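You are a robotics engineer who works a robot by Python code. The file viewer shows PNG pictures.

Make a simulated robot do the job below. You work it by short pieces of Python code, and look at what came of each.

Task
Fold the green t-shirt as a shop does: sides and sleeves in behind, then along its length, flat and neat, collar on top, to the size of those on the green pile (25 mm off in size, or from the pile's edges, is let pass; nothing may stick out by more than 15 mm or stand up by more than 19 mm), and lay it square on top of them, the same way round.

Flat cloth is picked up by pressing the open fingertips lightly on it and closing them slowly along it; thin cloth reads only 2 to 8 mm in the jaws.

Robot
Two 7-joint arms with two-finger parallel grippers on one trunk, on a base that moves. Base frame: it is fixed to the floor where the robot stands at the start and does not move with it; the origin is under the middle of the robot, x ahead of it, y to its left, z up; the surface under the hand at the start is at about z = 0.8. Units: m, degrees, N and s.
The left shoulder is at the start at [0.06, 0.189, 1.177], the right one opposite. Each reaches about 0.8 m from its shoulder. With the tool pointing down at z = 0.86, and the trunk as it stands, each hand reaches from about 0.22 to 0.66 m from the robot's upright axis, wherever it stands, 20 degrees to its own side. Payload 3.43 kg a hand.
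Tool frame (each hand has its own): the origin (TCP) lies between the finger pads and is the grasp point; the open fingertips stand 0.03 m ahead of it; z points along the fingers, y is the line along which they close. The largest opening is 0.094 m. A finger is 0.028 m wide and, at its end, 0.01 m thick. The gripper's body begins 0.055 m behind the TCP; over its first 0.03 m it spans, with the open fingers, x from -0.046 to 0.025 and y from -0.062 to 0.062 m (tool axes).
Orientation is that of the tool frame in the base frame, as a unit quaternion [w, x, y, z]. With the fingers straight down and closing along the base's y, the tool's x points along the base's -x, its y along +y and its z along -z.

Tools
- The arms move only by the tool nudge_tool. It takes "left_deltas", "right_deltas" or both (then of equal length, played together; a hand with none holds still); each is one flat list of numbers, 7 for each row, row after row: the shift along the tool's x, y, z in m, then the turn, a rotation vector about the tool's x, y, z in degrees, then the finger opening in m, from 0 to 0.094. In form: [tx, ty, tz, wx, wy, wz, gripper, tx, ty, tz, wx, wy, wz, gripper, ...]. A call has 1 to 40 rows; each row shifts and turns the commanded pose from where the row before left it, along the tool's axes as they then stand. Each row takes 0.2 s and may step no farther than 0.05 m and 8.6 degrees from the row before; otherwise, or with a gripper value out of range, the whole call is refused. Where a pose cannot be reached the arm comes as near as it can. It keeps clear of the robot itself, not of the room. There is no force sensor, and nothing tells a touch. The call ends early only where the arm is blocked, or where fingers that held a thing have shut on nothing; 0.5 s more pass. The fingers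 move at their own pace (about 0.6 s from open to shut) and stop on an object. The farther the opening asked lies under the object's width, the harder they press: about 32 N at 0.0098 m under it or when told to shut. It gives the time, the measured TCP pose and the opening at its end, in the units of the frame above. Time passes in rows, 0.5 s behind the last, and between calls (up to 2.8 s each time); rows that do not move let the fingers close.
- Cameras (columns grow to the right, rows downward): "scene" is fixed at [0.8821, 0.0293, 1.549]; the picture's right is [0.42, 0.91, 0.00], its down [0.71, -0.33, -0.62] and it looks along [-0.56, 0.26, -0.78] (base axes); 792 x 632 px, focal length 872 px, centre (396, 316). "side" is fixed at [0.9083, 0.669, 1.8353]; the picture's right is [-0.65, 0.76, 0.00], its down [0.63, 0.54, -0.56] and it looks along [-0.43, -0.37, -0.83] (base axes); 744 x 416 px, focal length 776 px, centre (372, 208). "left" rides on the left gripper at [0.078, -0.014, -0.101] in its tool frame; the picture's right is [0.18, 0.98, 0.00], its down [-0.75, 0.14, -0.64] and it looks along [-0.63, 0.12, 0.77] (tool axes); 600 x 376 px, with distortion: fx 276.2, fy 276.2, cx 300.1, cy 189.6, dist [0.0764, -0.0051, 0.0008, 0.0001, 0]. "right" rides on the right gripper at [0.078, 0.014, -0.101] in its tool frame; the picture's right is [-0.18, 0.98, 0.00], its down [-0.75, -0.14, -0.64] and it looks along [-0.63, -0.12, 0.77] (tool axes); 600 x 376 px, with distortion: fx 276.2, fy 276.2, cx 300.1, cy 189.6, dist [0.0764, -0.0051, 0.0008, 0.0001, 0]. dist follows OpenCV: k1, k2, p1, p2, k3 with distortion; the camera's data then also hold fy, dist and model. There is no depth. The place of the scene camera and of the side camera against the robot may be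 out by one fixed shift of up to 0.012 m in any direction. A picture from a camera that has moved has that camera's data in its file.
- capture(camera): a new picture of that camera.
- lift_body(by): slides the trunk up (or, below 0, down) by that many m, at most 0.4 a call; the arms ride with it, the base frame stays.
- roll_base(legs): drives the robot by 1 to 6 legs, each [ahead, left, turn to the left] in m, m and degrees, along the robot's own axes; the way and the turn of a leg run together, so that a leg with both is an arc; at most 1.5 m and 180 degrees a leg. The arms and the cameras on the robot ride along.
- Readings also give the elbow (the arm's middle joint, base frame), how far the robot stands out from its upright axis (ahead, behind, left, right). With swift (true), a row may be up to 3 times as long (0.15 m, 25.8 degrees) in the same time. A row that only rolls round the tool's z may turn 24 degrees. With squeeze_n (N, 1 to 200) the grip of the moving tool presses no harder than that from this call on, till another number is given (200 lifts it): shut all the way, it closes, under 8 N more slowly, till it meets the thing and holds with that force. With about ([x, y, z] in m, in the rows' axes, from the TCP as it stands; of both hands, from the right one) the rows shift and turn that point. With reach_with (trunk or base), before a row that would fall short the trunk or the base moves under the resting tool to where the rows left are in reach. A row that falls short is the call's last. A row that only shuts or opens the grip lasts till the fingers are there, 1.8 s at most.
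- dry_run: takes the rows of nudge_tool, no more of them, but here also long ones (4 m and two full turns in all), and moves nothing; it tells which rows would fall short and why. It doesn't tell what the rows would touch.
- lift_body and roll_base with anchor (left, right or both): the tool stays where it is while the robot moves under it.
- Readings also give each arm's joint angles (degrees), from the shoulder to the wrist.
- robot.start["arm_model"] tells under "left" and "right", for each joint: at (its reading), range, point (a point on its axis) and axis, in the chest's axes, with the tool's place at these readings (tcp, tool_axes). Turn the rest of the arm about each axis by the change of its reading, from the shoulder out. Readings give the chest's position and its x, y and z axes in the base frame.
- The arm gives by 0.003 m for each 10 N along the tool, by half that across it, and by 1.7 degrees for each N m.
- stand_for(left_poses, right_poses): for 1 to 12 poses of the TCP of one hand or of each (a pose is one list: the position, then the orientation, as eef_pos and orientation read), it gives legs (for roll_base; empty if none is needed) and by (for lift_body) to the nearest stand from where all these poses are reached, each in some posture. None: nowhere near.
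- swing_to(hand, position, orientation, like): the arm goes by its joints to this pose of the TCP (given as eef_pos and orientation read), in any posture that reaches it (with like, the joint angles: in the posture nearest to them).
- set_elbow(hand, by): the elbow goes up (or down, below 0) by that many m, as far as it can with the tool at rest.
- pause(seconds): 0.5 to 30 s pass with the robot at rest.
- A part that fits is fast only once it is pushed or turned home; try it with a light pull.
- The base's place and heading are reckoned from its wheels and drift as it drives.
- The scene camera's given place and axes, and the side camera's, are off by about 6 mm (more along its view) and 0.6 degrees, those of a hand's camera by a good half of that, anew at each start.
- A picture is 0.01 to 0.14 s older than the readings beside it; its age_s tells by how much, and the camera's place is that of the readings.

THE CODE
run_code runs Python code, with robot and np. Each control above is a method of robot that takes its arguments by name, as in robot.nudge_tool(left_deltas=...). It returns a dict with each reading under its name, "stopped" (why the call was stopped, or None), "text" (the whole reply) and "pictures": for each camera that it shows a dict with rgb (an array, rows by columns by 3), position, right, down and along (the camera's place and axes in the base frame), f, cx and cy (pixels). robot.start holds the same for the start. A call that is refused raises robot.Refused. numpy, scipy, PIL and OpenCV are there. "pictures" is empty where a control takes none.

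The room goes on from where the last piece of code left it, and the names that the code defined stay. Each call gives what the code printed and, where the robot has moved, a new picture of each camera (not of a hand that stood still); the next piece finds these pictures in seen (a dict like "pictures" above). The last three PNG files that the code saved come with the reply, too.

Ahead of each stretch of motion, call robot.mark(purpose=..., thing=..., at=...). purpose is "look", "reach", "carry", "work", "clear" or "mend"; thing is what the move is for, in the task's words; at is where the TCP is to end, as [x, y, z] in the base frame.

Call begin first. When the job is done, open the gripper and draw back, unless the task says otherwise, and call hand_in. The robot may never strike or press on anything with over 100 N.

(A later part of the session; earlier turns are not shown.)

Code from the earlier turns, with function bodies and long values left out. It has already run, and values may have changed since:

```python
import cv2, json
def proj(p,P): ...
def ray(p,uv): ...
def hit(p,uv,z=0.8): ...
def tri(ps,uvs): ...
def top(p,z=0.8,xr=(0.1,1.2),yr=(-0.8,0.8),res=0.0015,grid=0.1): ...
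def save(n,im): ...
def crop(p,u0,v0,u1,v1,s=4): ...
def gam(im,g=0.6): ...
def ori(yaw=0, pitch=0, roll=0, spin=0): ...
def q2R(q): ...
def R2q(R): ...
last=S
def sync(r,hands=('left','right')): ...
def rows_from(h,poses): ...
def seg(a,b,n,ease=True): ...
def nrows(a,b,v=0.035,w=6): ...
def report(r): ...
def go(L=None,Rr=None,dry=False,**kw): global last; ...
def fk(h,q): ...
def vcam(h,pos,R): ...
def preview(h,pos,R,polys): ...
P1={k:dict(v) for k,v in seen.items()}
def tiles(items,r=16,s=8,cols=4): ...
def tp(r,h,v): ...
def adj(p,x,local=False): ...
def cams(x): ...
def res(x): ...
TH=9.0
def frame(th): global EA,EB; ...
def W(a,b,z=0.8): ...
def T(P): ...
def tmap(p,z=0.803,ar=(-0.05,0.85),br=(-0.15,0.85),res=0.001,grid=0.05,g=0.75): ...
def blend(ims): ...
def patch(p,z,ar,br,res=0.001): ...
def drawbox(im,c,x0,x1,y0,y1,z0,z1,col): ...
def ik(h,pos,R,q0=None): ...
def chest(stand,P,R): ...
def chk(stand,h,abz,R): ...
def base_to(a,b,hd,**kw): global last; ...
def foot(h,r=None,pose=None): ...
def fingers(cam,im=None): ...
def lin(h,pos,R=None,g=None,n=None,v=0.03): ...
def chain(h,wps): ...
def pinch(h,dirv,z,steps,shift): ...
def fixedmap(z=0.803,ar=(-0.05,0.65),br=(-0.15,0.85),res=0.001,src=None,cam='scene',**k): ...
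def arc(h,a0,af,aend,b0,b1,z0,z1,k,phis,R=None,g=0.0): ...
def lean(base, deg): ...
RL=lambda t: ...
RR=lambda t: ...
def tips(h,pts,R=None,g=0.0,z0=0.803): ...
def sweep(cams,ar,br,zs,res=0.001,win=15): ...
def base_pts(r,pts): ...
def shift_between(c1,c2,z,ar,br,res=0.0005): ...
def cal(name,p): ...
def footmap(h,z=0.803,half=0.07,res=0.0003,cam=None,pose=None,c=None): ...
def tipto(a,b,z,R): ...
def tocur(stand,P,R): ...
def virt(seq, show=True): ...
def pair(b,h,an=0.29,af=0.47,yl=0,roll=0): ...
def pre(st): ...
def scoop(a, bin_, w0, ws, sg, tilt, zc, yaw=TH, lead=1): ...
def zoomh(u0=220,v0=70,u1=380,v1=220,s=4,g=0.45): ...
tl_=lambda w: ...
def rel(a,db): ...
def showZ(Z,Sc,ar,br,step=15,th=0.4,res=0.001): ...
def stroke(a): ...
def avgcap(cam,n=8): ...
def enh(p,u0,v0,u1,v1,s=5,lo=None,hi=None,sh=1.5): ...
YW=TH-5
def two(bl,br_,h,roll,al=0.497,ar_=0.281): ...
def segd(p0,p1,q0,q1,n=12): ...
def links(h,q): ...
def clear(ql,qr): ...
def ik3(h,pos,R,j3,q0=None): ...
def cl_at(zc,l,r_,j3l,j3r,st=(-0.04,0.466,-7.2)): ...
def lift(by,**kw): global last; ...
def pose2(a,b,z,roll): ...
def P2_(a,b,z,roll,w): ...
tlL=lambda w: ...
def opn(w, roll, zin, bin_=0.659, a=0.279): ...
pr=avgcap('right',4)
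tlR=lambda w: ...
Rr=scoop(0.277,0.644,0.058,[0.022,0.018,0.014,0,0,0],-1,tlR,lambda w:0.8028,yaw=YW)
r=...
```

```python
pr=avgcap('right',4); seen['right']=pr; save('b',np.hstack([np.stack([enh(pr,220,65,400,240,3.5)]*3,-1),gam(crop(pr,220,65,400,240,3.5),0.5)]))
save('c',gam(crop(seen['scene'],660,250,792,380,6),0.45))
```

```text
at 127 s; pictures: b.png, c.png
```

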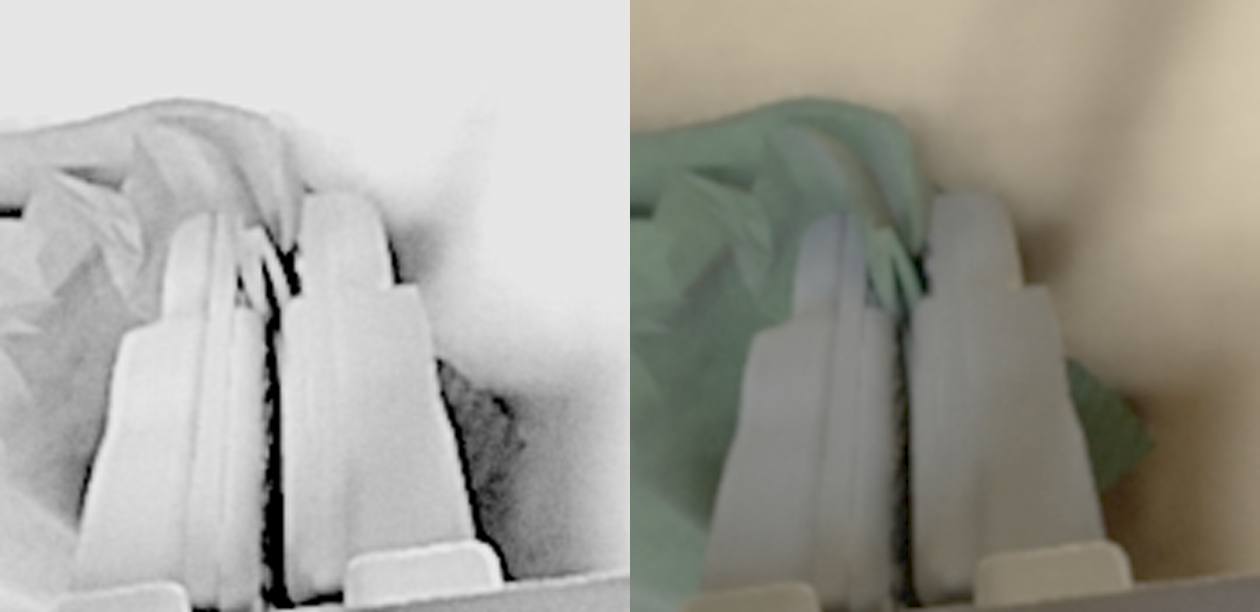

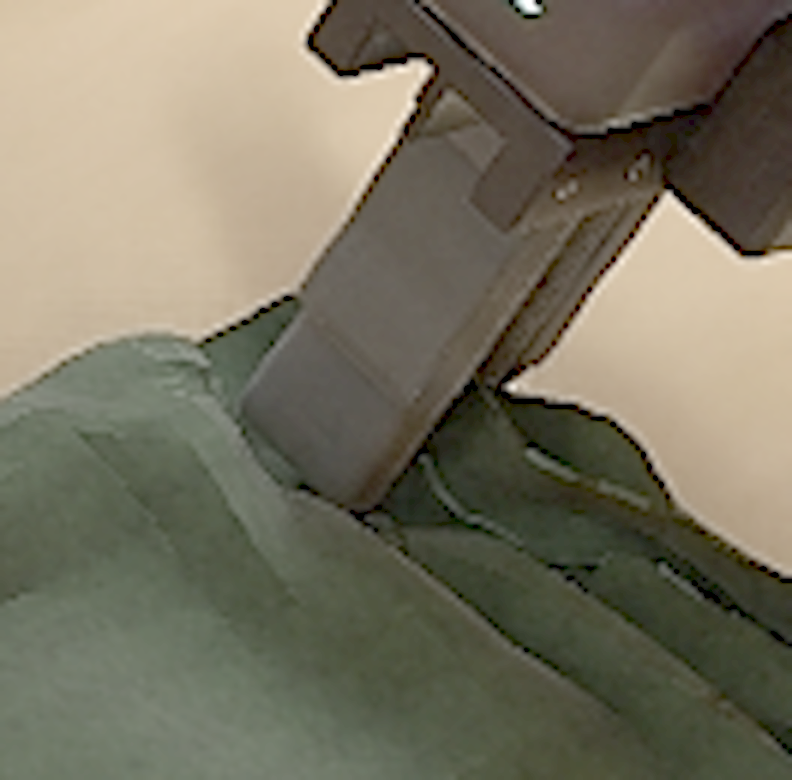

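```python
def pairpose(ca,cb,z,psi,yaw=None,roll=(0,0),d=0.217,g=0.0):
    yaw=psi if yaw is None else yaw
    u=np.array([np.cos(np.radians(psi)),np.sin(np.radians(psi))])*d/2
    Rl=ori(TH+yaw,0,roll[0]); Rr_=ori(TH+yaw,0,roll[1])
    return (tipto(ca+u[0],cb+u[1],z,Rl),Rl,g),(tipto(ca-u[0],cb-u[1],z,Rr_),Rr_,g)
def curstand():
    x,y,h=last['robot x, y, heading']; t=T([x,y,0]); return (t[0],t[1],h-TH,last['chest position'][2])
def checkpath(PP,st=None):
    st=st or curstand(); ql=np.array(last['left_joint angles']); qr=np.array(last['right_joint angles'])
    for l,r_ in PP:
        ql,el=ik3('left',*chest(st,l[0],l[1]),ql[2],ql); qr,er=ik3('right',*chest(st,r_[0],r_[1]),qr[2],qr)
        print(np.round(ql).astype(int),np.round(qr).astype(int),round(el),round(er),clear(ql,qr)[0])
st1=[(0.386,0.649,0.812,2.5,-4,(-15,-16.5)),(0.386,0.641,0.826,5,-1,(-14,-15)),(0.386,0.627,0.844,9,4,(-13,-13)),(0.385,0.609,0.864,14,10,(-11,-11)),(0.384,0.589,0.886,19,16,(-9,-9)),(0.382,0.568,0.908,24,22,(-7,-7))]
PP=[pairpose(*s) for s in st1]; checkpath(PP)
r=go([p[0] for p in PP],[p[1] for p in PP],dry=True)
```

```text
[ 16  69  21  63  27  34 -36] [-64  93 -11  58 -10  55  67] 0 2 (17, 'u1', 'u2')
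[ 15  65  21  67  27  32 -33] [-63  87 -11  67 -11  50  65] 0 0 (11, 'u1', 'u2')
[ 14  61  21  71  27  29 -27] [-62  80 -11  81 -13  41  61] 0 0 (12, 'u1', 'u2')
[ 12  57  21  77  25  26 -17] [-59  74 -11  93 -15  33  55] 0 0 (19, 'u2', 'fore')
[ 9 52 21 81 21 25 -5] [-56  67 -11 104 -17  26  49] 0 0 (28, 'u2', 'fore')
[ 6 48 21 85 16 24  8] [-53  61 -11 113 -19  21  41] 0 0 (42, 'u2', 'fore')
every row is in reach
at 127 s; pictures: scene, side
```

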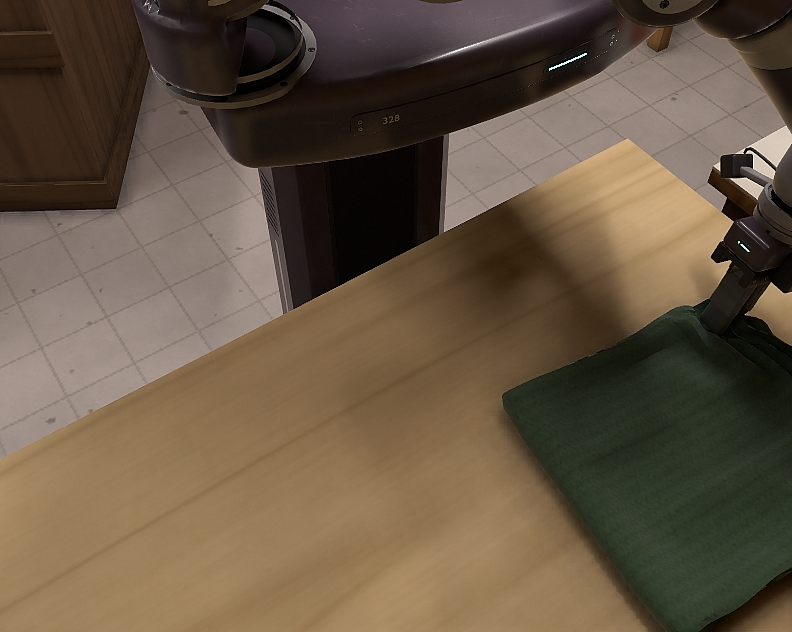

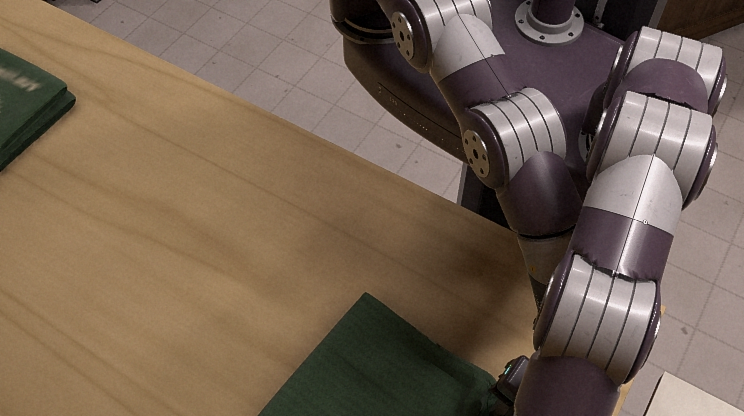

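```python
st1=[(0.386,0.650,0.812,3,-4,(-15,-16)),(0.386,0.645,0.826,6,0,(-14,-15)),(0.386,0.635,0.844,10.5,5,(-13,-13)),(0.385,0.622,0.864,15.5,11,(-11,-11)),(0.384,0.607,0.886,20.5,17,(-9,-9)),(0.382,0.591,0.908,25,23,(-7,-7))]
PP=[pairpose(*s) for s in st1]; checkpath(PP)
robot.mark(purpose='carry',thing='folded green t-shirt to the green pile',at=list(map(float,W(0.43,-0.28,0.89))))
r=go([p[0] for p in PP],[p[1] for p in PP])
if r['stopped']: sync(r)
```

```text
[ 16  69  21  63  27  34 -36] [-64  92 -10  57  -9  55  67] 0 1 (18, 'u1', 'u2')
[ 16  65  21  67  27  32 -32] [-63  87 -10  66 -11  50  64] 0 0 (12, 'u1', 'u2')
[ 15  61  21  71  27  29 -27] [-62  80 -10  79 -13  42  60] 0 0 (14, 'u1', 'u2')
[ 14  57  21  77  25  27 -18] [-60  74 -10  90 -15  34  55] 0 0 (20, 'u1', 'fore')
[12 52 21 81 21 25 -7] [-58  68 -10 100 -16  28  48] 0 0 (28, 'u2', 'fore')
[10 48 21 85 16 24  6] [-55  62 -10 108 -16  23  39] 0 0 (40, 'u2', 'fore')
t 129.4 stopped None base [0.2376, 0.3468, 1.8] chest [0.2394, 0.3542, 1.2383]
  left [0.7231 0.5998 0.9384] err mm [ 0.3 -0.3  0.6] ang 0.5 w 0.007 j [8.5, 46.6, 22.0, 86.3, 17.0, 22.9, 5.8]
  right [0.5426 0.4745 0.937 ] err mm [-0.3 -4.3 -0.8] ang 1.0 w 0.007 j [-53.6, 48.5, 13.7, 99.3, -17.0, 21.1, 39.5]
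at 130 s; pictures: scene, right, left, side
```

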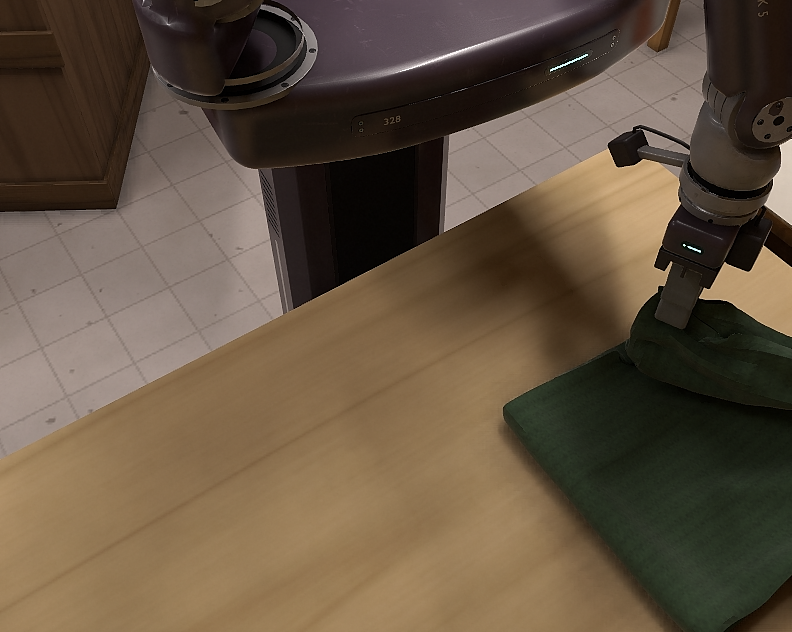

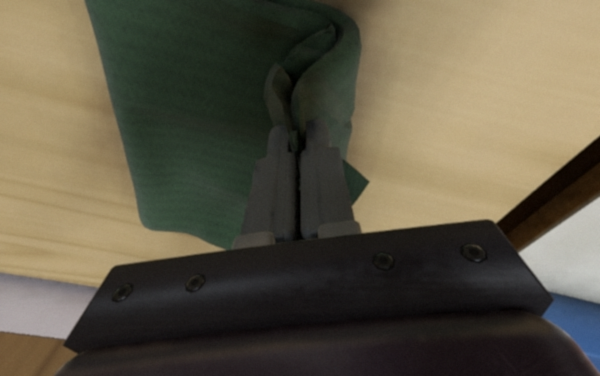

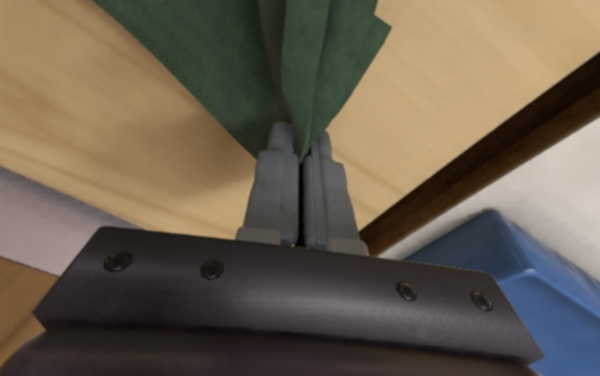

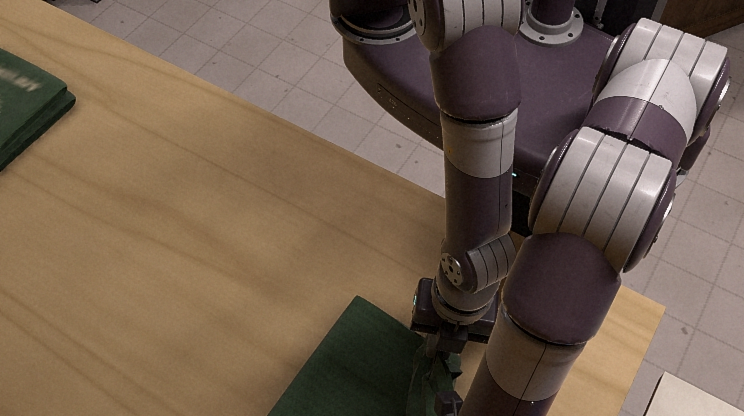

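```python
def vp(st,*a,**k): l,r_=pairpose(*a,**k); return (st,l[:2],r_[:2])
st2=[(0.379,0.572,0.934,29,28,(-5,-5)),(0.375,0.551,0.962,33,33,(-3,-3)),(0.371,0.529,0.990,37.5,37.5,(-1,-1)),(0.366,0.507,1.018,42,42,(0,0)),(0.36,0.485,1.046,47,47,(0,0)),(0.353,0.463,1.074,52,52,(0,0)),(0.345,0.441,1.10,58,58,(0,0)),(0.335,0.419,1.124,64,64,(0,0)),(0.322,0.396,1.144,70,70,(0,0)),(0.305,0.372,1.159,76,76,(0,0)),(0.288,0.35,1.168,80,80,(0,0)),(0.278,0.338,1.17,83,83,(0,0))]
PP=[pairpose(*s) for s in st2]; checkpath(PP)
r=go([p[0] for p in PP],[p[1] for p in PP],dry=True)
cs_=curstand()
for a0,b0,hd,zc in((-0.14,-0.27,0,1.238),(-0.11,-0.27,0,1.238),(-0.09,-0.27,0,1.238),(-0.12,-0.24,-7,1.238),(-0.12,-0.27,0,1.28)):
    st=(a0,b0,hd,zc)
    seq=[vp(cs_,*s) for s in st2[1::2]]+[vp(st,0.165,-0.387,1.17,90),vp(st,0.17,-0.387,1.13,90),vp(st,0.26,-0.387,1.05,90),vp(st,0.35,-0.387,0.95,90),vp(st,0.435,-0.387,0.86,90),vp(st,0.47,-0.387,0.86,90),vp(st,0.50,-0.387,0.86,90)]
    r=virt(seq,show=False); print(st,' | '.join(l.split(';')[0][:130] for l in r['text'].split('\n')))
```

```text
[ 7 43 22 88 10 26 19] [-51  44  14 103 -13  22  28] 0 0 (58, 'u2', 'fore')
[ 4 38 22 90  5 28 32] [-47  37  14 109  -8  21  14] 0 0 (62, 'cam', 'hand')
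[ 1 34 22 91  1 32 43] [-41  31  14 114  -3  21  -1] 0 0 (62, 'cam', 'hand')
[-2 29 22 93  0 36 51] [-37  25  14 117   0  24 -12] 0 0 (62, 'cam', 'hand')
[-4 24 22 95  0 39 58] [-32  19  14 120   0  28 -22] 0 0 (62, 'cam', 'hand')
[-7 19 22 97  0 42 66] [-27  13  14 121   0  32 -32] 0 0 (62, 'cam', 'hand')
[-10  14  22  98   0  45  75] [-22   8  14 121   0  37 -43] 0 0 (62, 'cam', 'hand')
[-13  10  22 100   0  48  84] [-17   4  14 121   0  42 -54] 0 0 (62, 'cam', 'hand')
[-18   5  22 102   0  51  95] [-12   0  14 120   0  46 -65] 0 0 (62, 'cam', 'hand')
[-23   1  22 104   0  53 106] [ -7  -2  14 120   0  49 -77] 0 0 (62, 'cam', 'hand')
[-28  -1  22 105   0  54 115] [ -2  -5  14 121   0  51 -85] 0 0 (62, 'cam', 'hand')
[-31  -2  22 106   0  54 121] [  1  -5  14 121   0  51 -91] 0 0 (62, 'cam', 'hand')
every row is in reach
(-0.14, -0.27, 0, 1.238) left hand would fall short: row 12, 13 (row 12: joint 6 at its end (1 is at the shoulder) | right hand would fall short: row 13 (row 13: joint 6 at its end (1 is at the shoulder)
(-0.11, -0.27, 0, 1.238) left hand would fall short: row 13 (row 13: joint 6 at its end (1 is at the shoulder)
(-0.09, -0.27, 0, 1.238) every row is in reach
(-0.12, -0.24, -7, 1.238) left hand would fall short: row 13 (row 13: joint 6 at its end (1 is at the shoulder) | right hand would fall short: row 13 (row 13: joint 6 at its end (1 is at the shoulder)
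(-0.12, -0.27, 0, 1.28) left hand would fall short: row 12, 13 (row 12: joint 6 at its end (1 is at the shoulder)
at 132 s; pictures: scene, side
```

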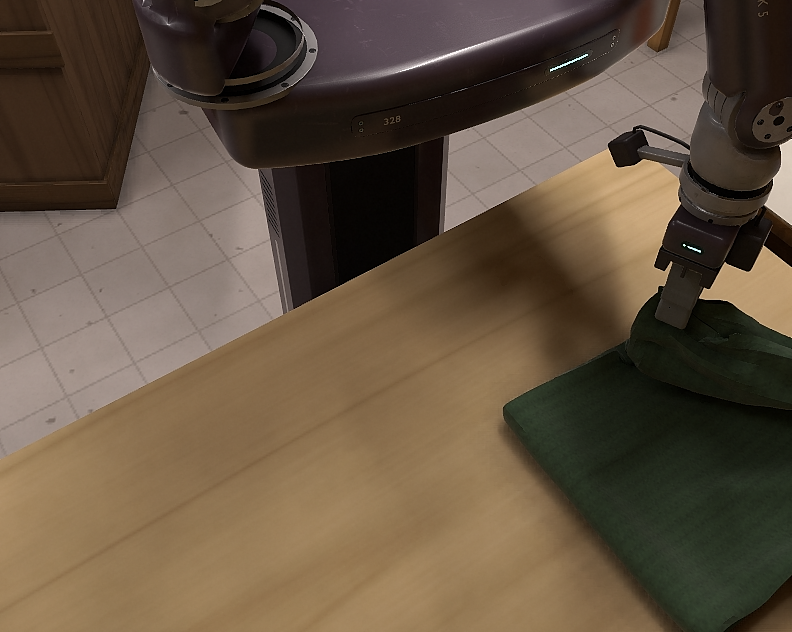

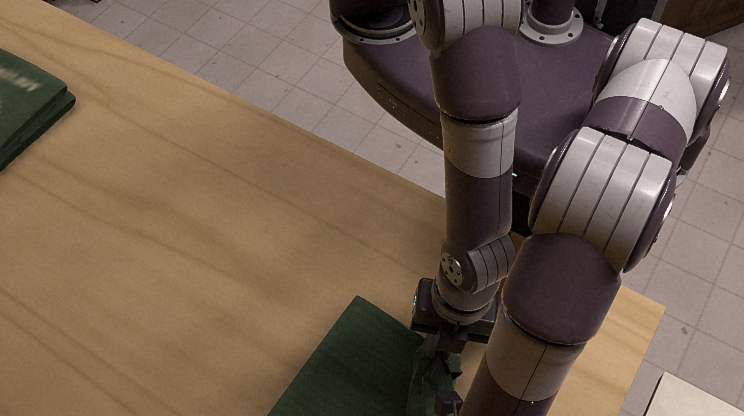

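```python
from scipy.interpolate import PchipInterpolator
def dens(keys,n,ease=False):
    K=np.array([[k[0],k[1],k[2],k[3],k[4],k[5][0],k[5][1]] for k in keys]); t=np.arange(len(K))
    f=PchipInterpolator(t,K); s=np.linspace(0,1,n+1)[1:]
    return [(*v[:5],(v[5],v[6])) for v in f(s*t[-1])]
PP=[pairpose(*s) for s in dens([st1[-1]]+st2,17)]
r=go([p[0] for p in PP],[p[1] for p in PP])
if r['stopped']: sync(r)
```

```text
t 136.2 stopped None base [0.2376, 0.3468, 1.8] chest [0.2385, 0.3521, 1.2386]
  left [0.5673 0.377  1.2001] err mm [-0.5 -1.6  0.1] ang 0.3 w 0.0067 j [-33.1, 3.9, 10.9, 112.4, -0.3, 52.9, 123.5]
  right [0.5751 0.1521 1.1932] err mm [-0.3 -9.7 -6.8] ang 1.1 w 0.0067 j [5.5, 1.2, 2.1, 128.7, 1.5, 48.1, -96.5]
at 136 s; pictures: scene, right, left, side
```

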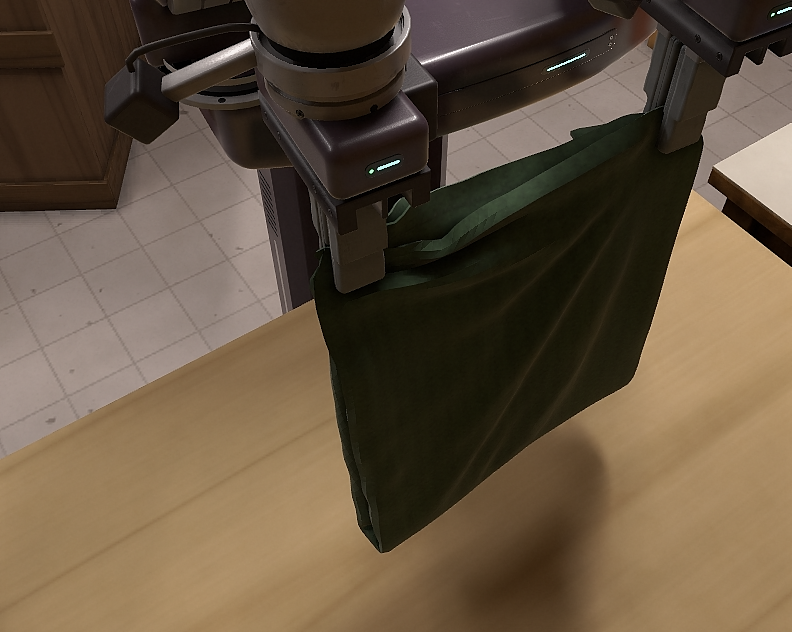

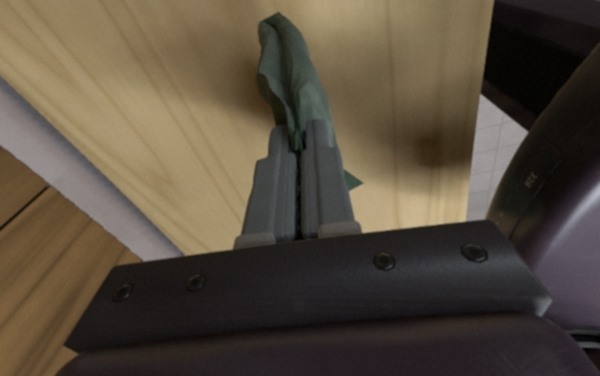

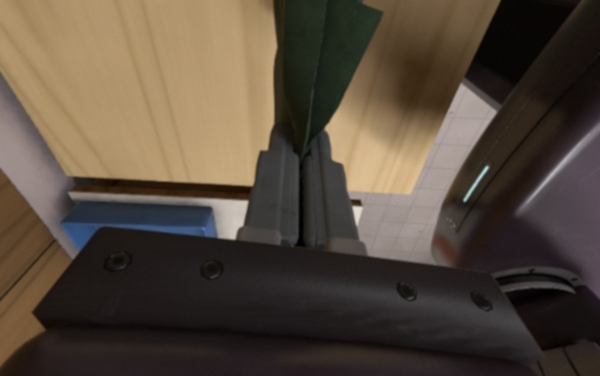

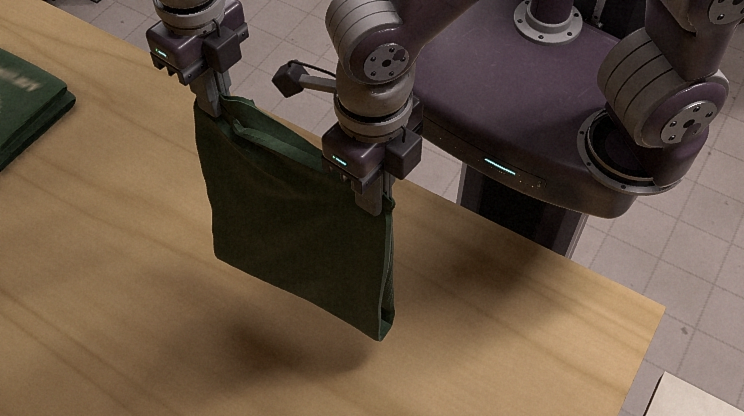

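```python
print(r['text'][:900])
sync(last)
P17={k:dict(v) for k,v in seen.items()}
cs=cal('scene',seen['scene']); ci=cal('side',seen['side'])
for nm,a,b in(('R bottom',(382,551),(215,257)),('L bottom',(632,382),(380,340))):
    X,e=tri([cs,ci],[a,b]); print(nm,np.round(T(X),4),e)
for h in('left','right'): print(h,np.round(T(tp(last,h,[0,0,0.03])),4))
save('a',gam(fingers('scene')[80:570,280:730],0.7)); save('b',cv2.resize(gam(fingers('side')[60:360,170:430],0.7),None,fx=3,fy=3,interpolation=cv2.INTER_CUBIC))
print('chest LED',T(tri([cs,ci],[(566,62),(500,166)])[0]))
```

```text
time: 136.2
left_eef_pos: [0.5673, 0.377, 1.2001]
left_orientation: [-0.002, 0.72, -0.694, -0.002]
left_width: 0.0067
left_joint angles: [-33.1, 3.9, 10.9, 112.4, -0.3, 52.9, 123.5]
left_elbow: [0.364, 0.4989, 1.542]
right_eef_pos: [0.5751, 0.1521, 1.1932]
right_orientation: [-0.007, 0.719, -0.695, -0.007]
right_width: 0.0067
right_joint angles: [5.5, 1.2, 2.1, 128.7, 1.5, 48.1, -96.5]
right_elbow: [0.3498, 0.163, 1.5539]
left joints allow a turn about the tool's z of: [290.0, -50.0]
right joints allow a turn about the tool's z of: [270.0, -70.0]
trunk travel left (down, up): [-0.811, 0.179]
robot x, y, heading: [0.2376, 0.3468, 1.8]
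stands out: [0.38, 0.26, 0.28, 0.32]
chest position: [0.2385, 0.3521, 1.2386]
chest axes: [[0.9995, 0.0324, -0.0009], [-0.0324, 0.9995, 0.0004], [0.0009, -0.0003, 1.0]]
R bottom [0.3125 0.1967 0.8793] [array([0.7, 1.2]), array([ 0.4, -0.6])]
L bottom [0.3081 0.4675 0.891 ] [array([-1.6, -2.5]), array([-1. ,  1.8])]
left [0.2905 0.4443 1.1701]
right [0.2631 0.2214 1.1632]
chest LED [0.11676936 0.51957597 1.09402401]
at 136 s; pictures: a.png, b.png
```

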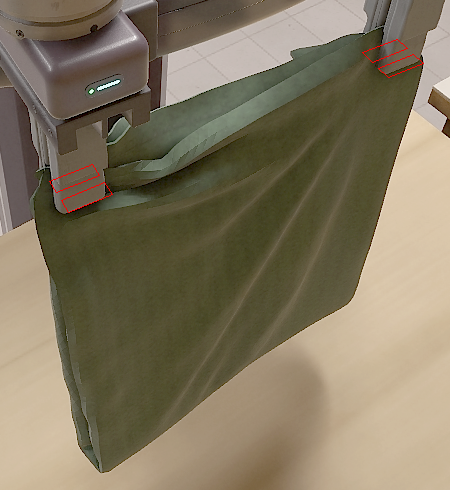

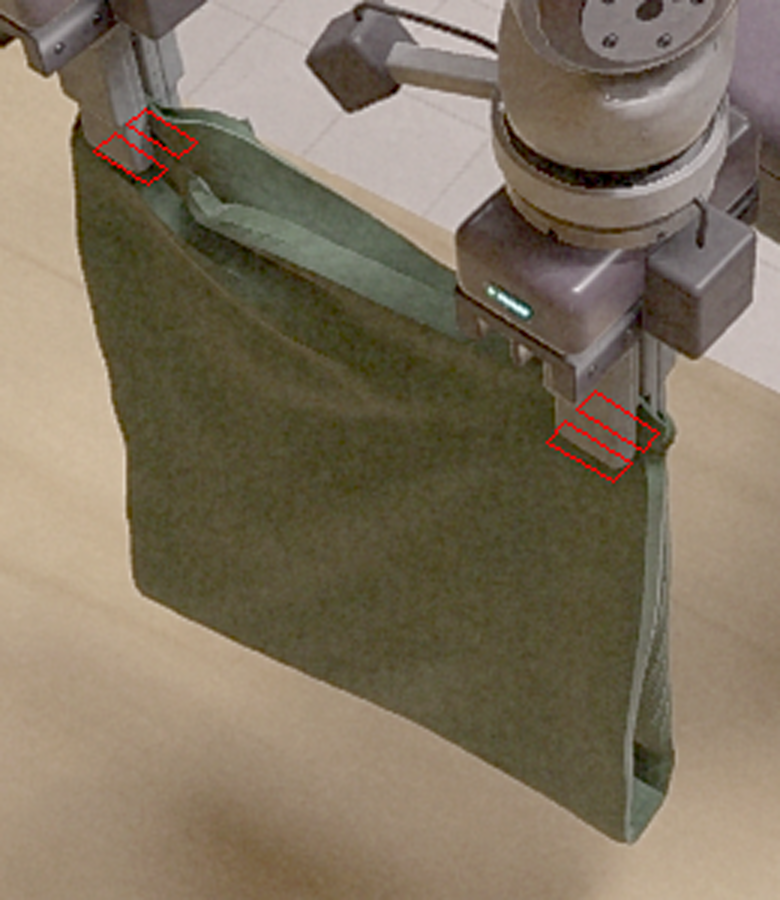

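```python
r=base_to(-0.09,-0.268,0)
print(r['text'][:100])
for h in('left','right'): print(h,np.round(T(tp(last,h,[0,0,0.03])),4))
```

```text
t 140.9 stopped None base [0.3094, -0.3886, 8.9] chest [0.3078, -0.3932, 1.2384]
  left [ 0.6306 -0.3273  1.2001] err mm [0. 0. 0.] ang 0.0 w 0.0067 j [-33.0, 3.7, 11.0, 112.6, -0.2, 52.7, 123.1]
  right [ 0.6658 -0.5492  1.1932] err mm [0. 0. 0.] ang 0.0 w 0.0067 j [5.2, 1.0, 2.1, 128.8, 1.4, 48.1, -96.1]
stand [-0.084  -0.2717  0.    ] -0.09999999999999964
time: 140.9
left_eef_pos: [0.6306, -0.3273, 1.2001]
left_orientation: [-0.002, 0.76, -0.649, -0.002]
left [ 0.2428 -0.2612  1.1701]
right [ 0.2429 -0.4854  1.1632]
at 141 s; pictures: scene, right, left, side
```

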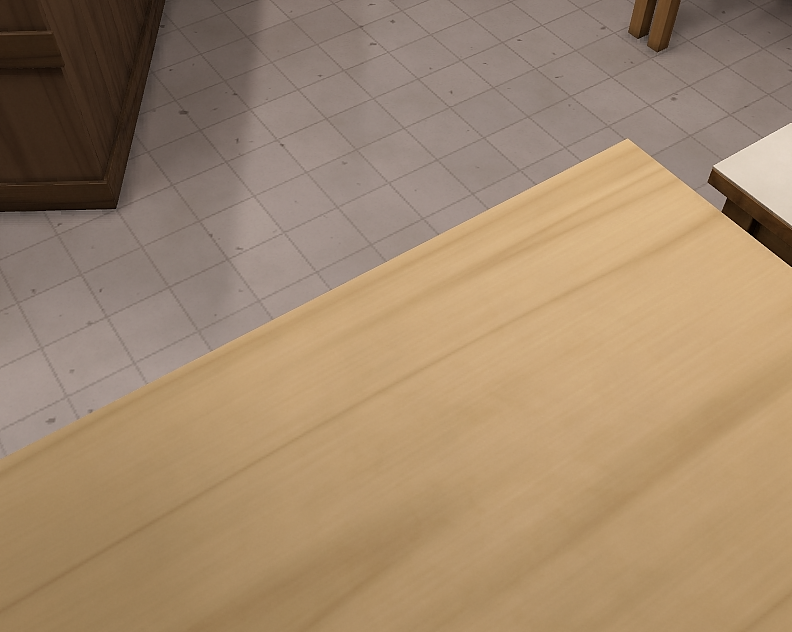

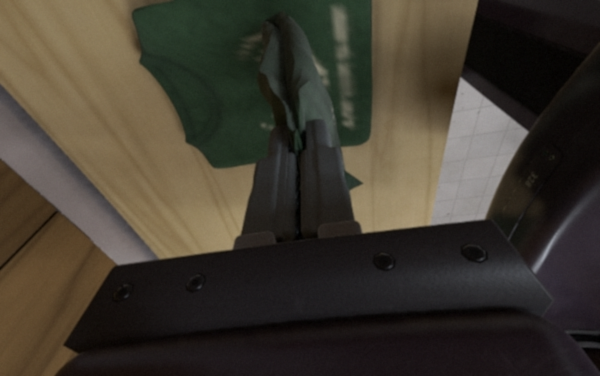

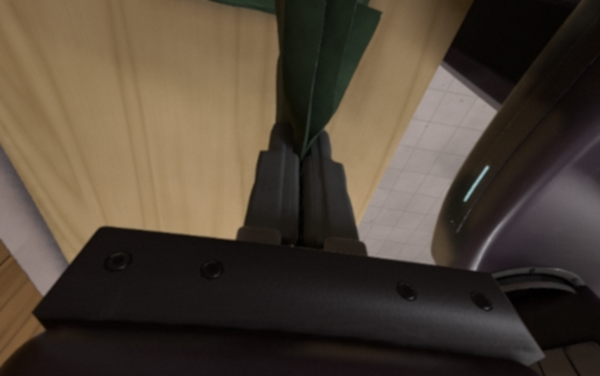

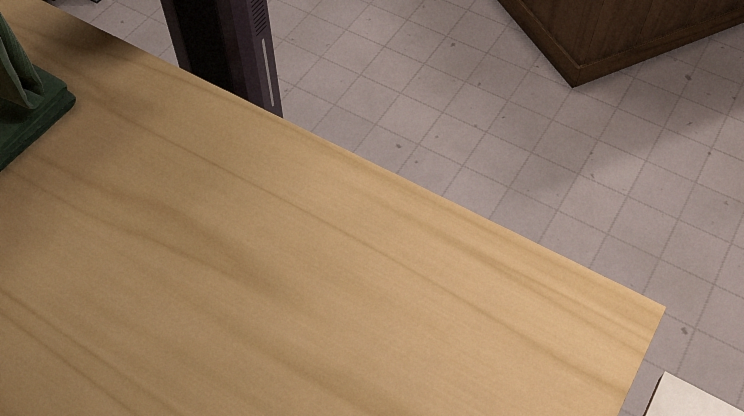

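```python
P18={k:avgcap(k,4) for k in('left','right','side')}
ar=(-0.03,0.56);br=(-0.6,-0.15)
save('a',np.hstack([tmap(P18['right'],z=0.838,ar=ar,br=br,res=0.0008,g=0.55),tmap(P1['right'],z=0.838,ar=ar,br=br,res=0.0008,g=0.55)]))
save('b',np.hstack([gam(crop(P18['side'],0,0,110,190,5),0.5),gam(crop(P18['right'],220,0,410,190,5),0.5)]))
# heights of the pile from the two right-hand views
print('text',[(round(z,3),np.round(shift_between(P1['right'],P18['right'],z,(0.16,0.23),(-0.5,-0.28)),4)) for z in(0.836,0.842,0.848)])
print('collar',[(round(z,3),np.round(shift_between(P1['right'],P18['right'],z,(0.40,0.52),(-0.52,-0.24)),4)) for z in(0.82,0.828,0.836)])
print('table',np.round(shift_between(P1['right'],P18['right'],0.8,(0.56,0.66),(-0.5,-0.28)),4))
for c,uvs in(('right',[(478,0),(432,220)]),('left',[(474,0),(360,225)])):
    print(c,[np.round(T(hit(P18[c],uv,0.8)),4) for uv in uvs])
```

```text
text [(0.836, array([-0.0025, -0.0105,  0.8044])), (0.842, array([ 0.002 , -0.013 ,  0.7767])), (0.848, array([ 0.0065, -0.015 ,  0.7561]))]
collar [(0.82, array([-0.003 , -0.013 ,  0.6744])), (0.828, array([ 0.0035, -0.015 ,  0.665 ])), (0.836, array([ 0.0095, -0.015 ,  0.5592]))]
table [-5.000e-04 -1.150e-02  6.394e-01]
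right [array([-0.0098, -0.4488,  0.8   ]), array([-0.0062,  0.0228,  0.8   ])]
left [array([-0.0016, -0.3229,  0.8   ]), array([0.0025, 0.1681, 0.8   ])]
at 141 s; pictures: a.png, b.png
```

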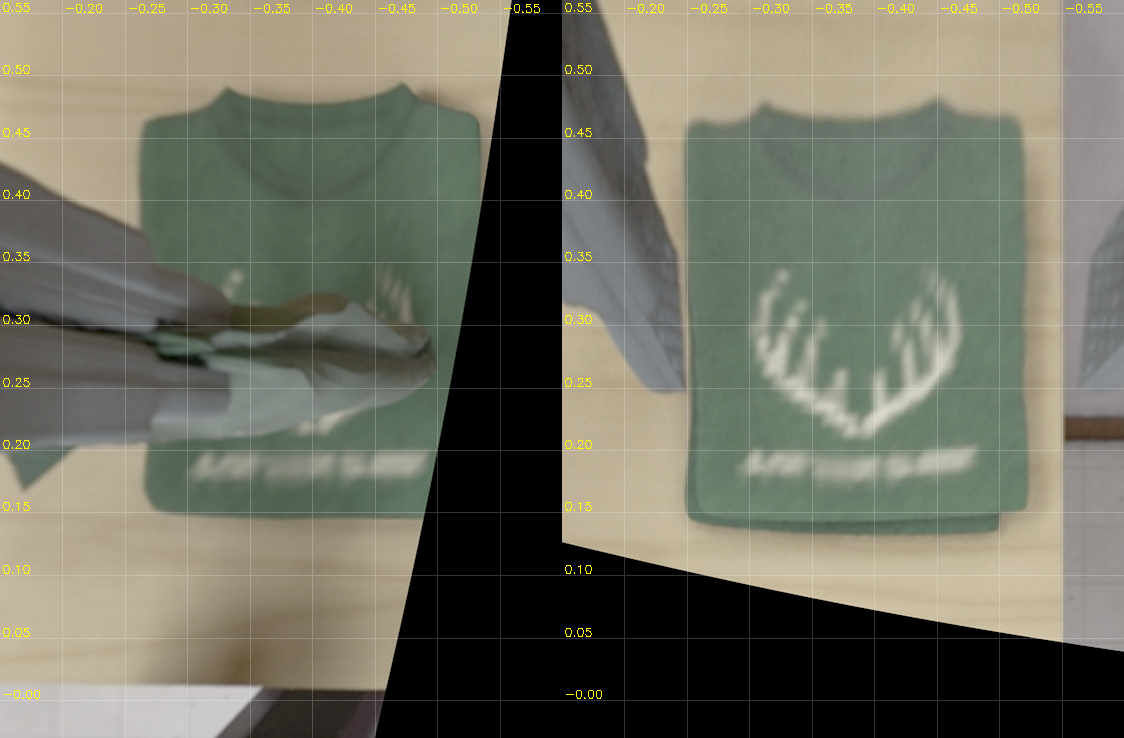

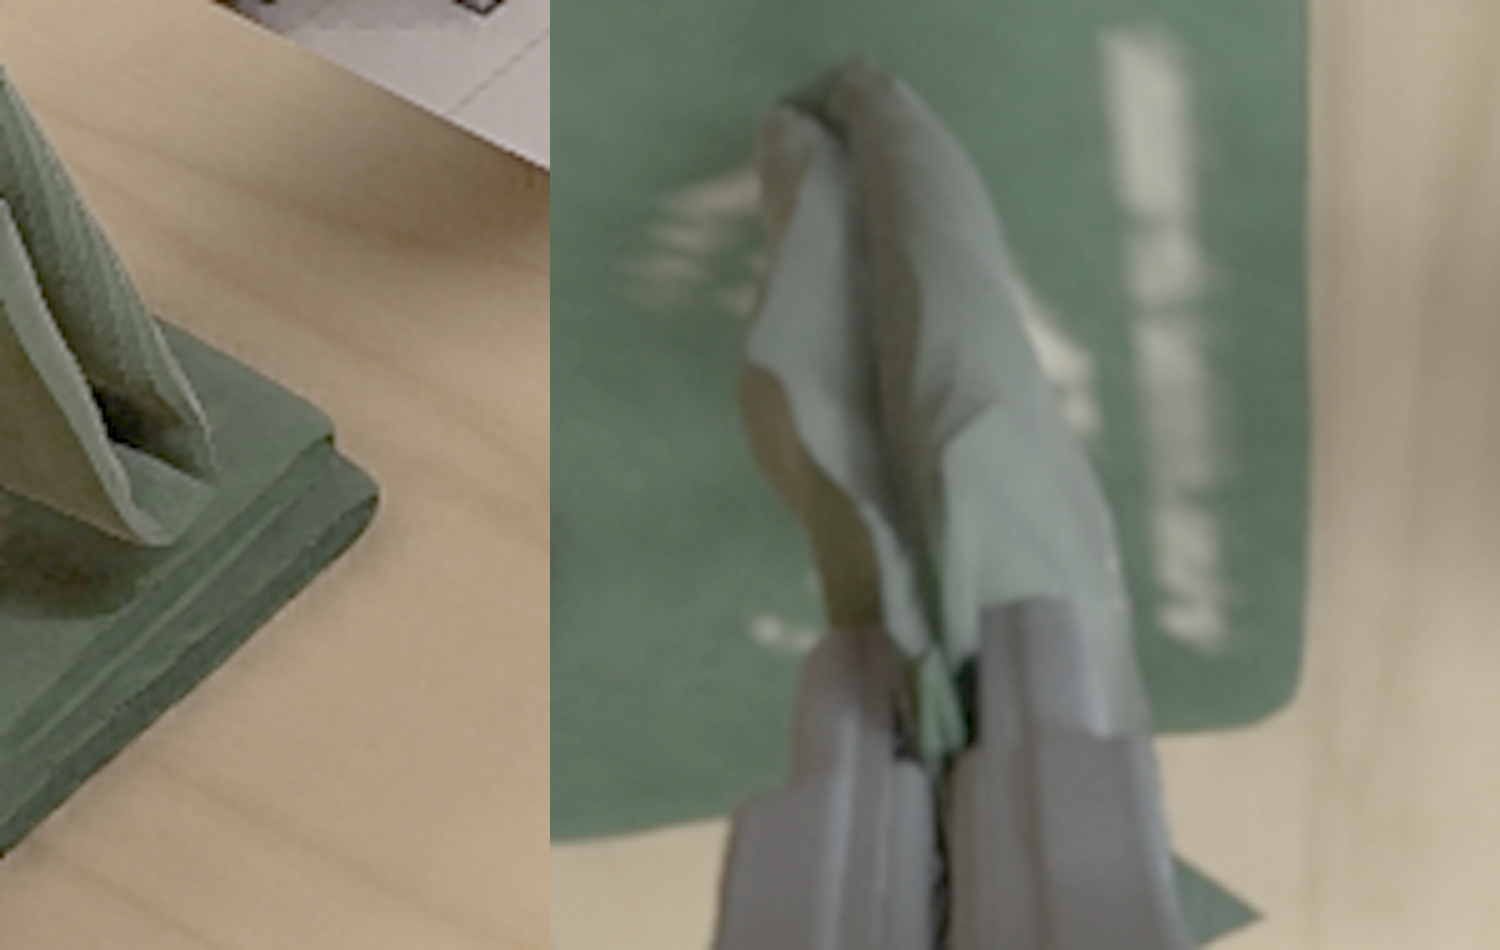

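```python
ci=cal('side',P18['side'])
for uv in((33,108),(43,96)):
    print([np.round(T(hit(ci,uv,z)),4) for z in(0.88,0.895)])
print('right cam bottom',np.round(T(hit(P18['right'],(280,13),0.885)),4),np.round(T(hit(P18['right'],(266,22),0.885)),4))
def lay(a,z,dz=0.004,da=0.0,cb=-0.396,roll=0,d=0.218,g=0.0):
    Rl=ori(TH+90.5,0,roll)
    return (tipto(a-da/2,cb+d/2,z-dz/2,Rl),Rl,g),(tipto(a+da/2,cb-d/2,z+dz/2,Rl),Rl,g)
A1=[lay(0.232,1.168,-0.003,cb=-0.377,d=0.222),lay(0.208,1.166,0.001,cb=-0.385,d=0.22),lay(0.182,1.162,0.004,cb=-0.392),lay(0.16,1.155,cb=-0.396),lay(0.146,1.146),lay(0.141,1.137)]
A2=[lay(0.141,1.126),lay(0.146,1.117),lay(0.162,1.107),lay(0.185,1.091),lay(0.21,1.069),lay(0.235,1.044),lay(0.26,1.018),lay(0.285,0.992),lay(0.31,0.966),lay(0.335,0.94),lay(0.36,0.914),lay(0.383,0.891),lay(0.402,0.873),lay(0.415,0.863)]
PP=A1+A2
r=go([p[0] for p in PP],[p[1] for p in PP],dry=True)
checkpath(PP[3:8])
```

```text
[array([ 0.2452, -0.231 ,  0.88  ]), array([ 0.252 , -0.2167,  0.895 ])]
[array([ 0.2175, -0.2362,  0.88  ]), array([ 0.2247, -0.2217,  0.895 ])]
right cam bottom [ 0.2645 -0.5045  0.885 ] [ 0.2841 -0.4987  0.885 ]
every row is in reach
[-47  -2  11 124   0  47 138] [  13  -12    2  144    0   46 -103] 0 0 (63, 'cam', 'hand')
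[-50  -2  11 127   0  44 140] [  14  -14    4  147    0   44 -104] 0 0 (63, 'cam', 'hand')
[-51  -2  11 129   0  42 141] [  14  -16    7  147    0   42 -105] 0 0 (63, 'cam', 'hand')
[-51   0  11 130   0  39 141] [  14  -15   10  147    0   39 -105] 0 0 (63, 'cam', 'hand')
[-50   2  11 130   0  37 140] [  14  -13   10  147    0   36 -104] 0 0 (63, 'cam', 'hand')
at 141 s; pictures: scene, side
```

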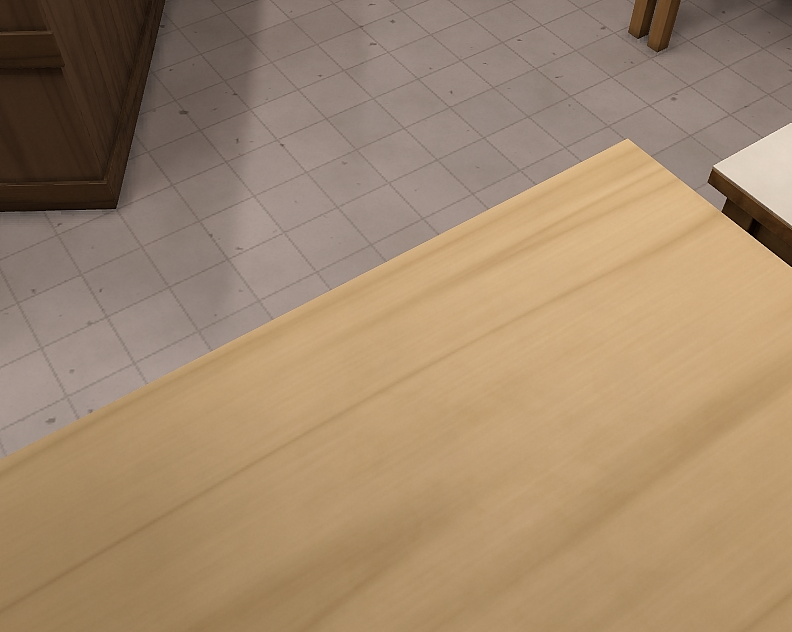

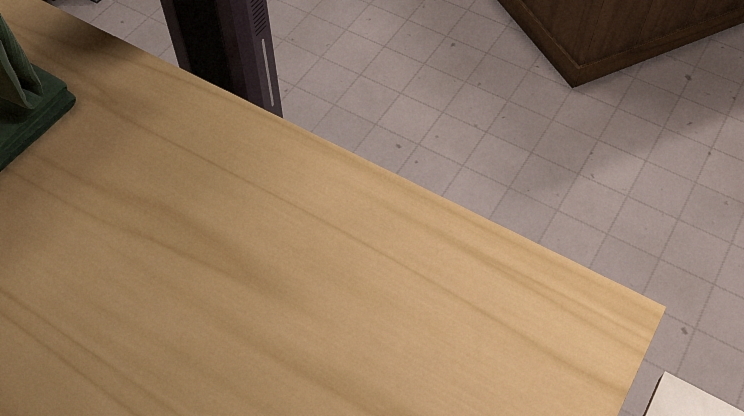

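```python
def show(PP):
    for p in PP:
        out=[]
        for q in p:
            pos,R,g=q
            tip=pos+R.apply([0,0,0.03]) if hasattr(R,'apply') else pos+R@np.array([0,0,0.03])
            out.append(np.round(T(tip),3))
        print(out)
print('A1'); show(A1); print('A2'); show(A2)
print(list(seen.keys()))
```

```text
A1
[array([ 0.232, -0.266,  1.17 ]), array([ 0.232, -0.488,  1.166])]
[array([ 0.208, -0.275,  1.166]), array([ 0.208, -0.495,  1.166])]
[array([ 0.182, -0.283,  1.16 ]), array([ 0.182, -0.501,  1.164])]
[array([ 0.16 , -0.287,  1.153]), array([ 0.16 , -0.505,  1.157])]
[array([ 0.146, -0.287,  1.144]), array([ 0.146, -0.505,  1.148])]
[array([ 0.141, -0.287,  1.135]), array([ 0.141, -0.505,  1.139])]
A2
[array([ 0.141, -0.287,  1.124]), array([ 0.141, -0.505,  1.128])]
[array([ 0.146, -0.287,  1.115]), array([ 0.146, -0.505,  1.119])]
[array([ 0.162, -0.287,  1.105]), array([ 0.162, -0.505,  1.109])]
[array([ 0.185, -0.287,  1.089]), array([ 0.185, -0.505,  1.093])]
[array([ 0.21 , -0.287,  1.067]), array([ 0.21 , -0.505,  1.071])]
[array([ 0.235, -0.287,  1.042]), array([ 0.235, -0.505,  1.046])]
[array([ 0.26 , -0.287,  1.016]), array([ 0.26 , -0.505,  1.02 ])]
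[array([ 0.285, -0.287,  0.99 ]), array([ 0.285, -0.505,  0.994])]
[array([ 0.31 , -0.287,  0.964]), array([ 0.31 , -0.505,  0.968])]
[array([ 0.335, -0.287,  0.938]), array([ 0.335, -0.505,  0.942])]
[array([ 0.36 , -0.287,  0.912]), array([ 0.36 , -0.505,  0.916])]
[array([ 0.383, -0.287,  0.889]), array([ 0.383, -0.505,  0.893])]
[array([ 0.402, -0.287,  0.871]), array([ 0.402, -0.505,  0.875])]
[array([ 0.415, -0.287,  0.861]), array([ 0.415, -0.505,  0.865])]
['scene', 'right', 'left', 'side']
at 141 s; pictures: none, as the robot has not moved
```

```python
robot.mark(purpose='carry',thing='green t-shirt',at=[float(x) for x in (A2[-1][0][0]+A2[-1][1][0])/2])
r=go([p[0] for p in A1],[p[1] for p in A1])
for h in ['left','right']: print(h,np.round(T(tp(last,h,[0,0,0.03])),4))
```

```text
t 143.8 stopped None base [0.3093, -0.3881, 8.9] chest [0.3064, -0.3905, 1.2383]
  left [ 0.534  -0.3664  1.1644] err mm [-0.1  2.1 -0.6] ang 0.2 w 0.0067 j [-49.9, -4.6, 16.3, 125.8, 0.0, 42.5, 140.3]
  right [ 0.5673 -0.5801  1.1683] err mm [-0.9  3.7 -0.7] ang 0.2 w 0.0067 j [13.0, -14.7, 5.6, 147.9, -0.1, 41.3, -103.4]
left [ 0.1413 -0.2849  1.1344]
right [ 0.1407 -0.5012  1.1383]
at 144 s; pictures: scene, right, left, side
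```

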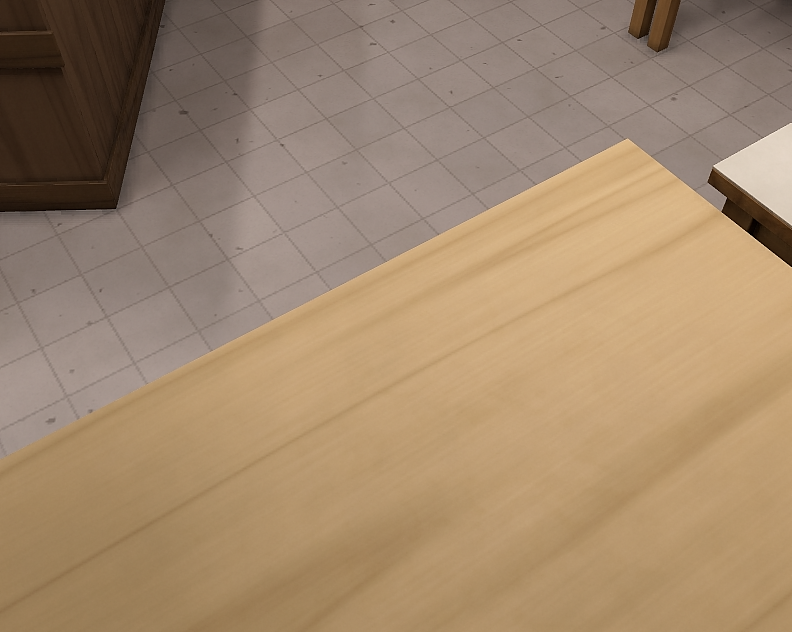

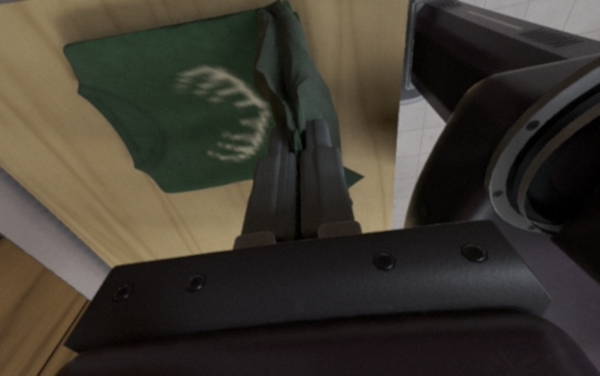

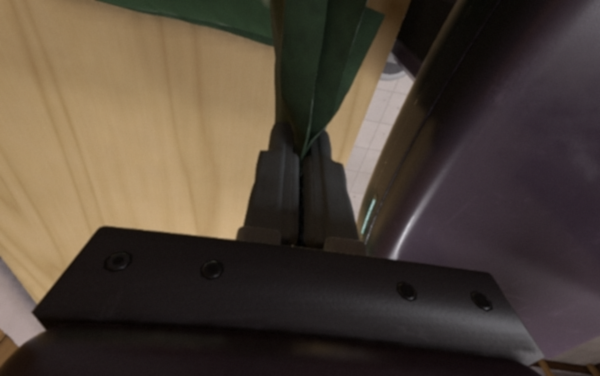

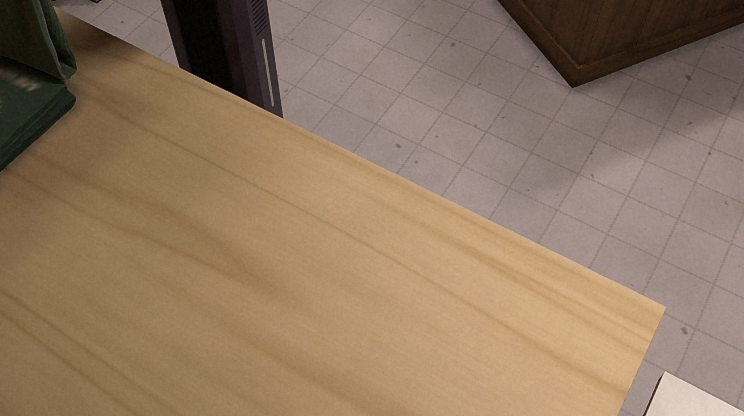

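```python
P19={c:avgcap(c,6) for c in ['side','left','right']}
```

```text
at 145 s; pictures: none, as the robot has not moved
```

```python
save('a',gam(crop(P19['side'],0,0,130,180,6),0.5))
save('b',gam(crop(P19['right'],200,0,400,200,5),0.5))
save('c',gam(crop(P19['left'],200,0,420,170,5),0.5))
```

```text
at 145 s; pictures: a.png, b.png, c.png
```

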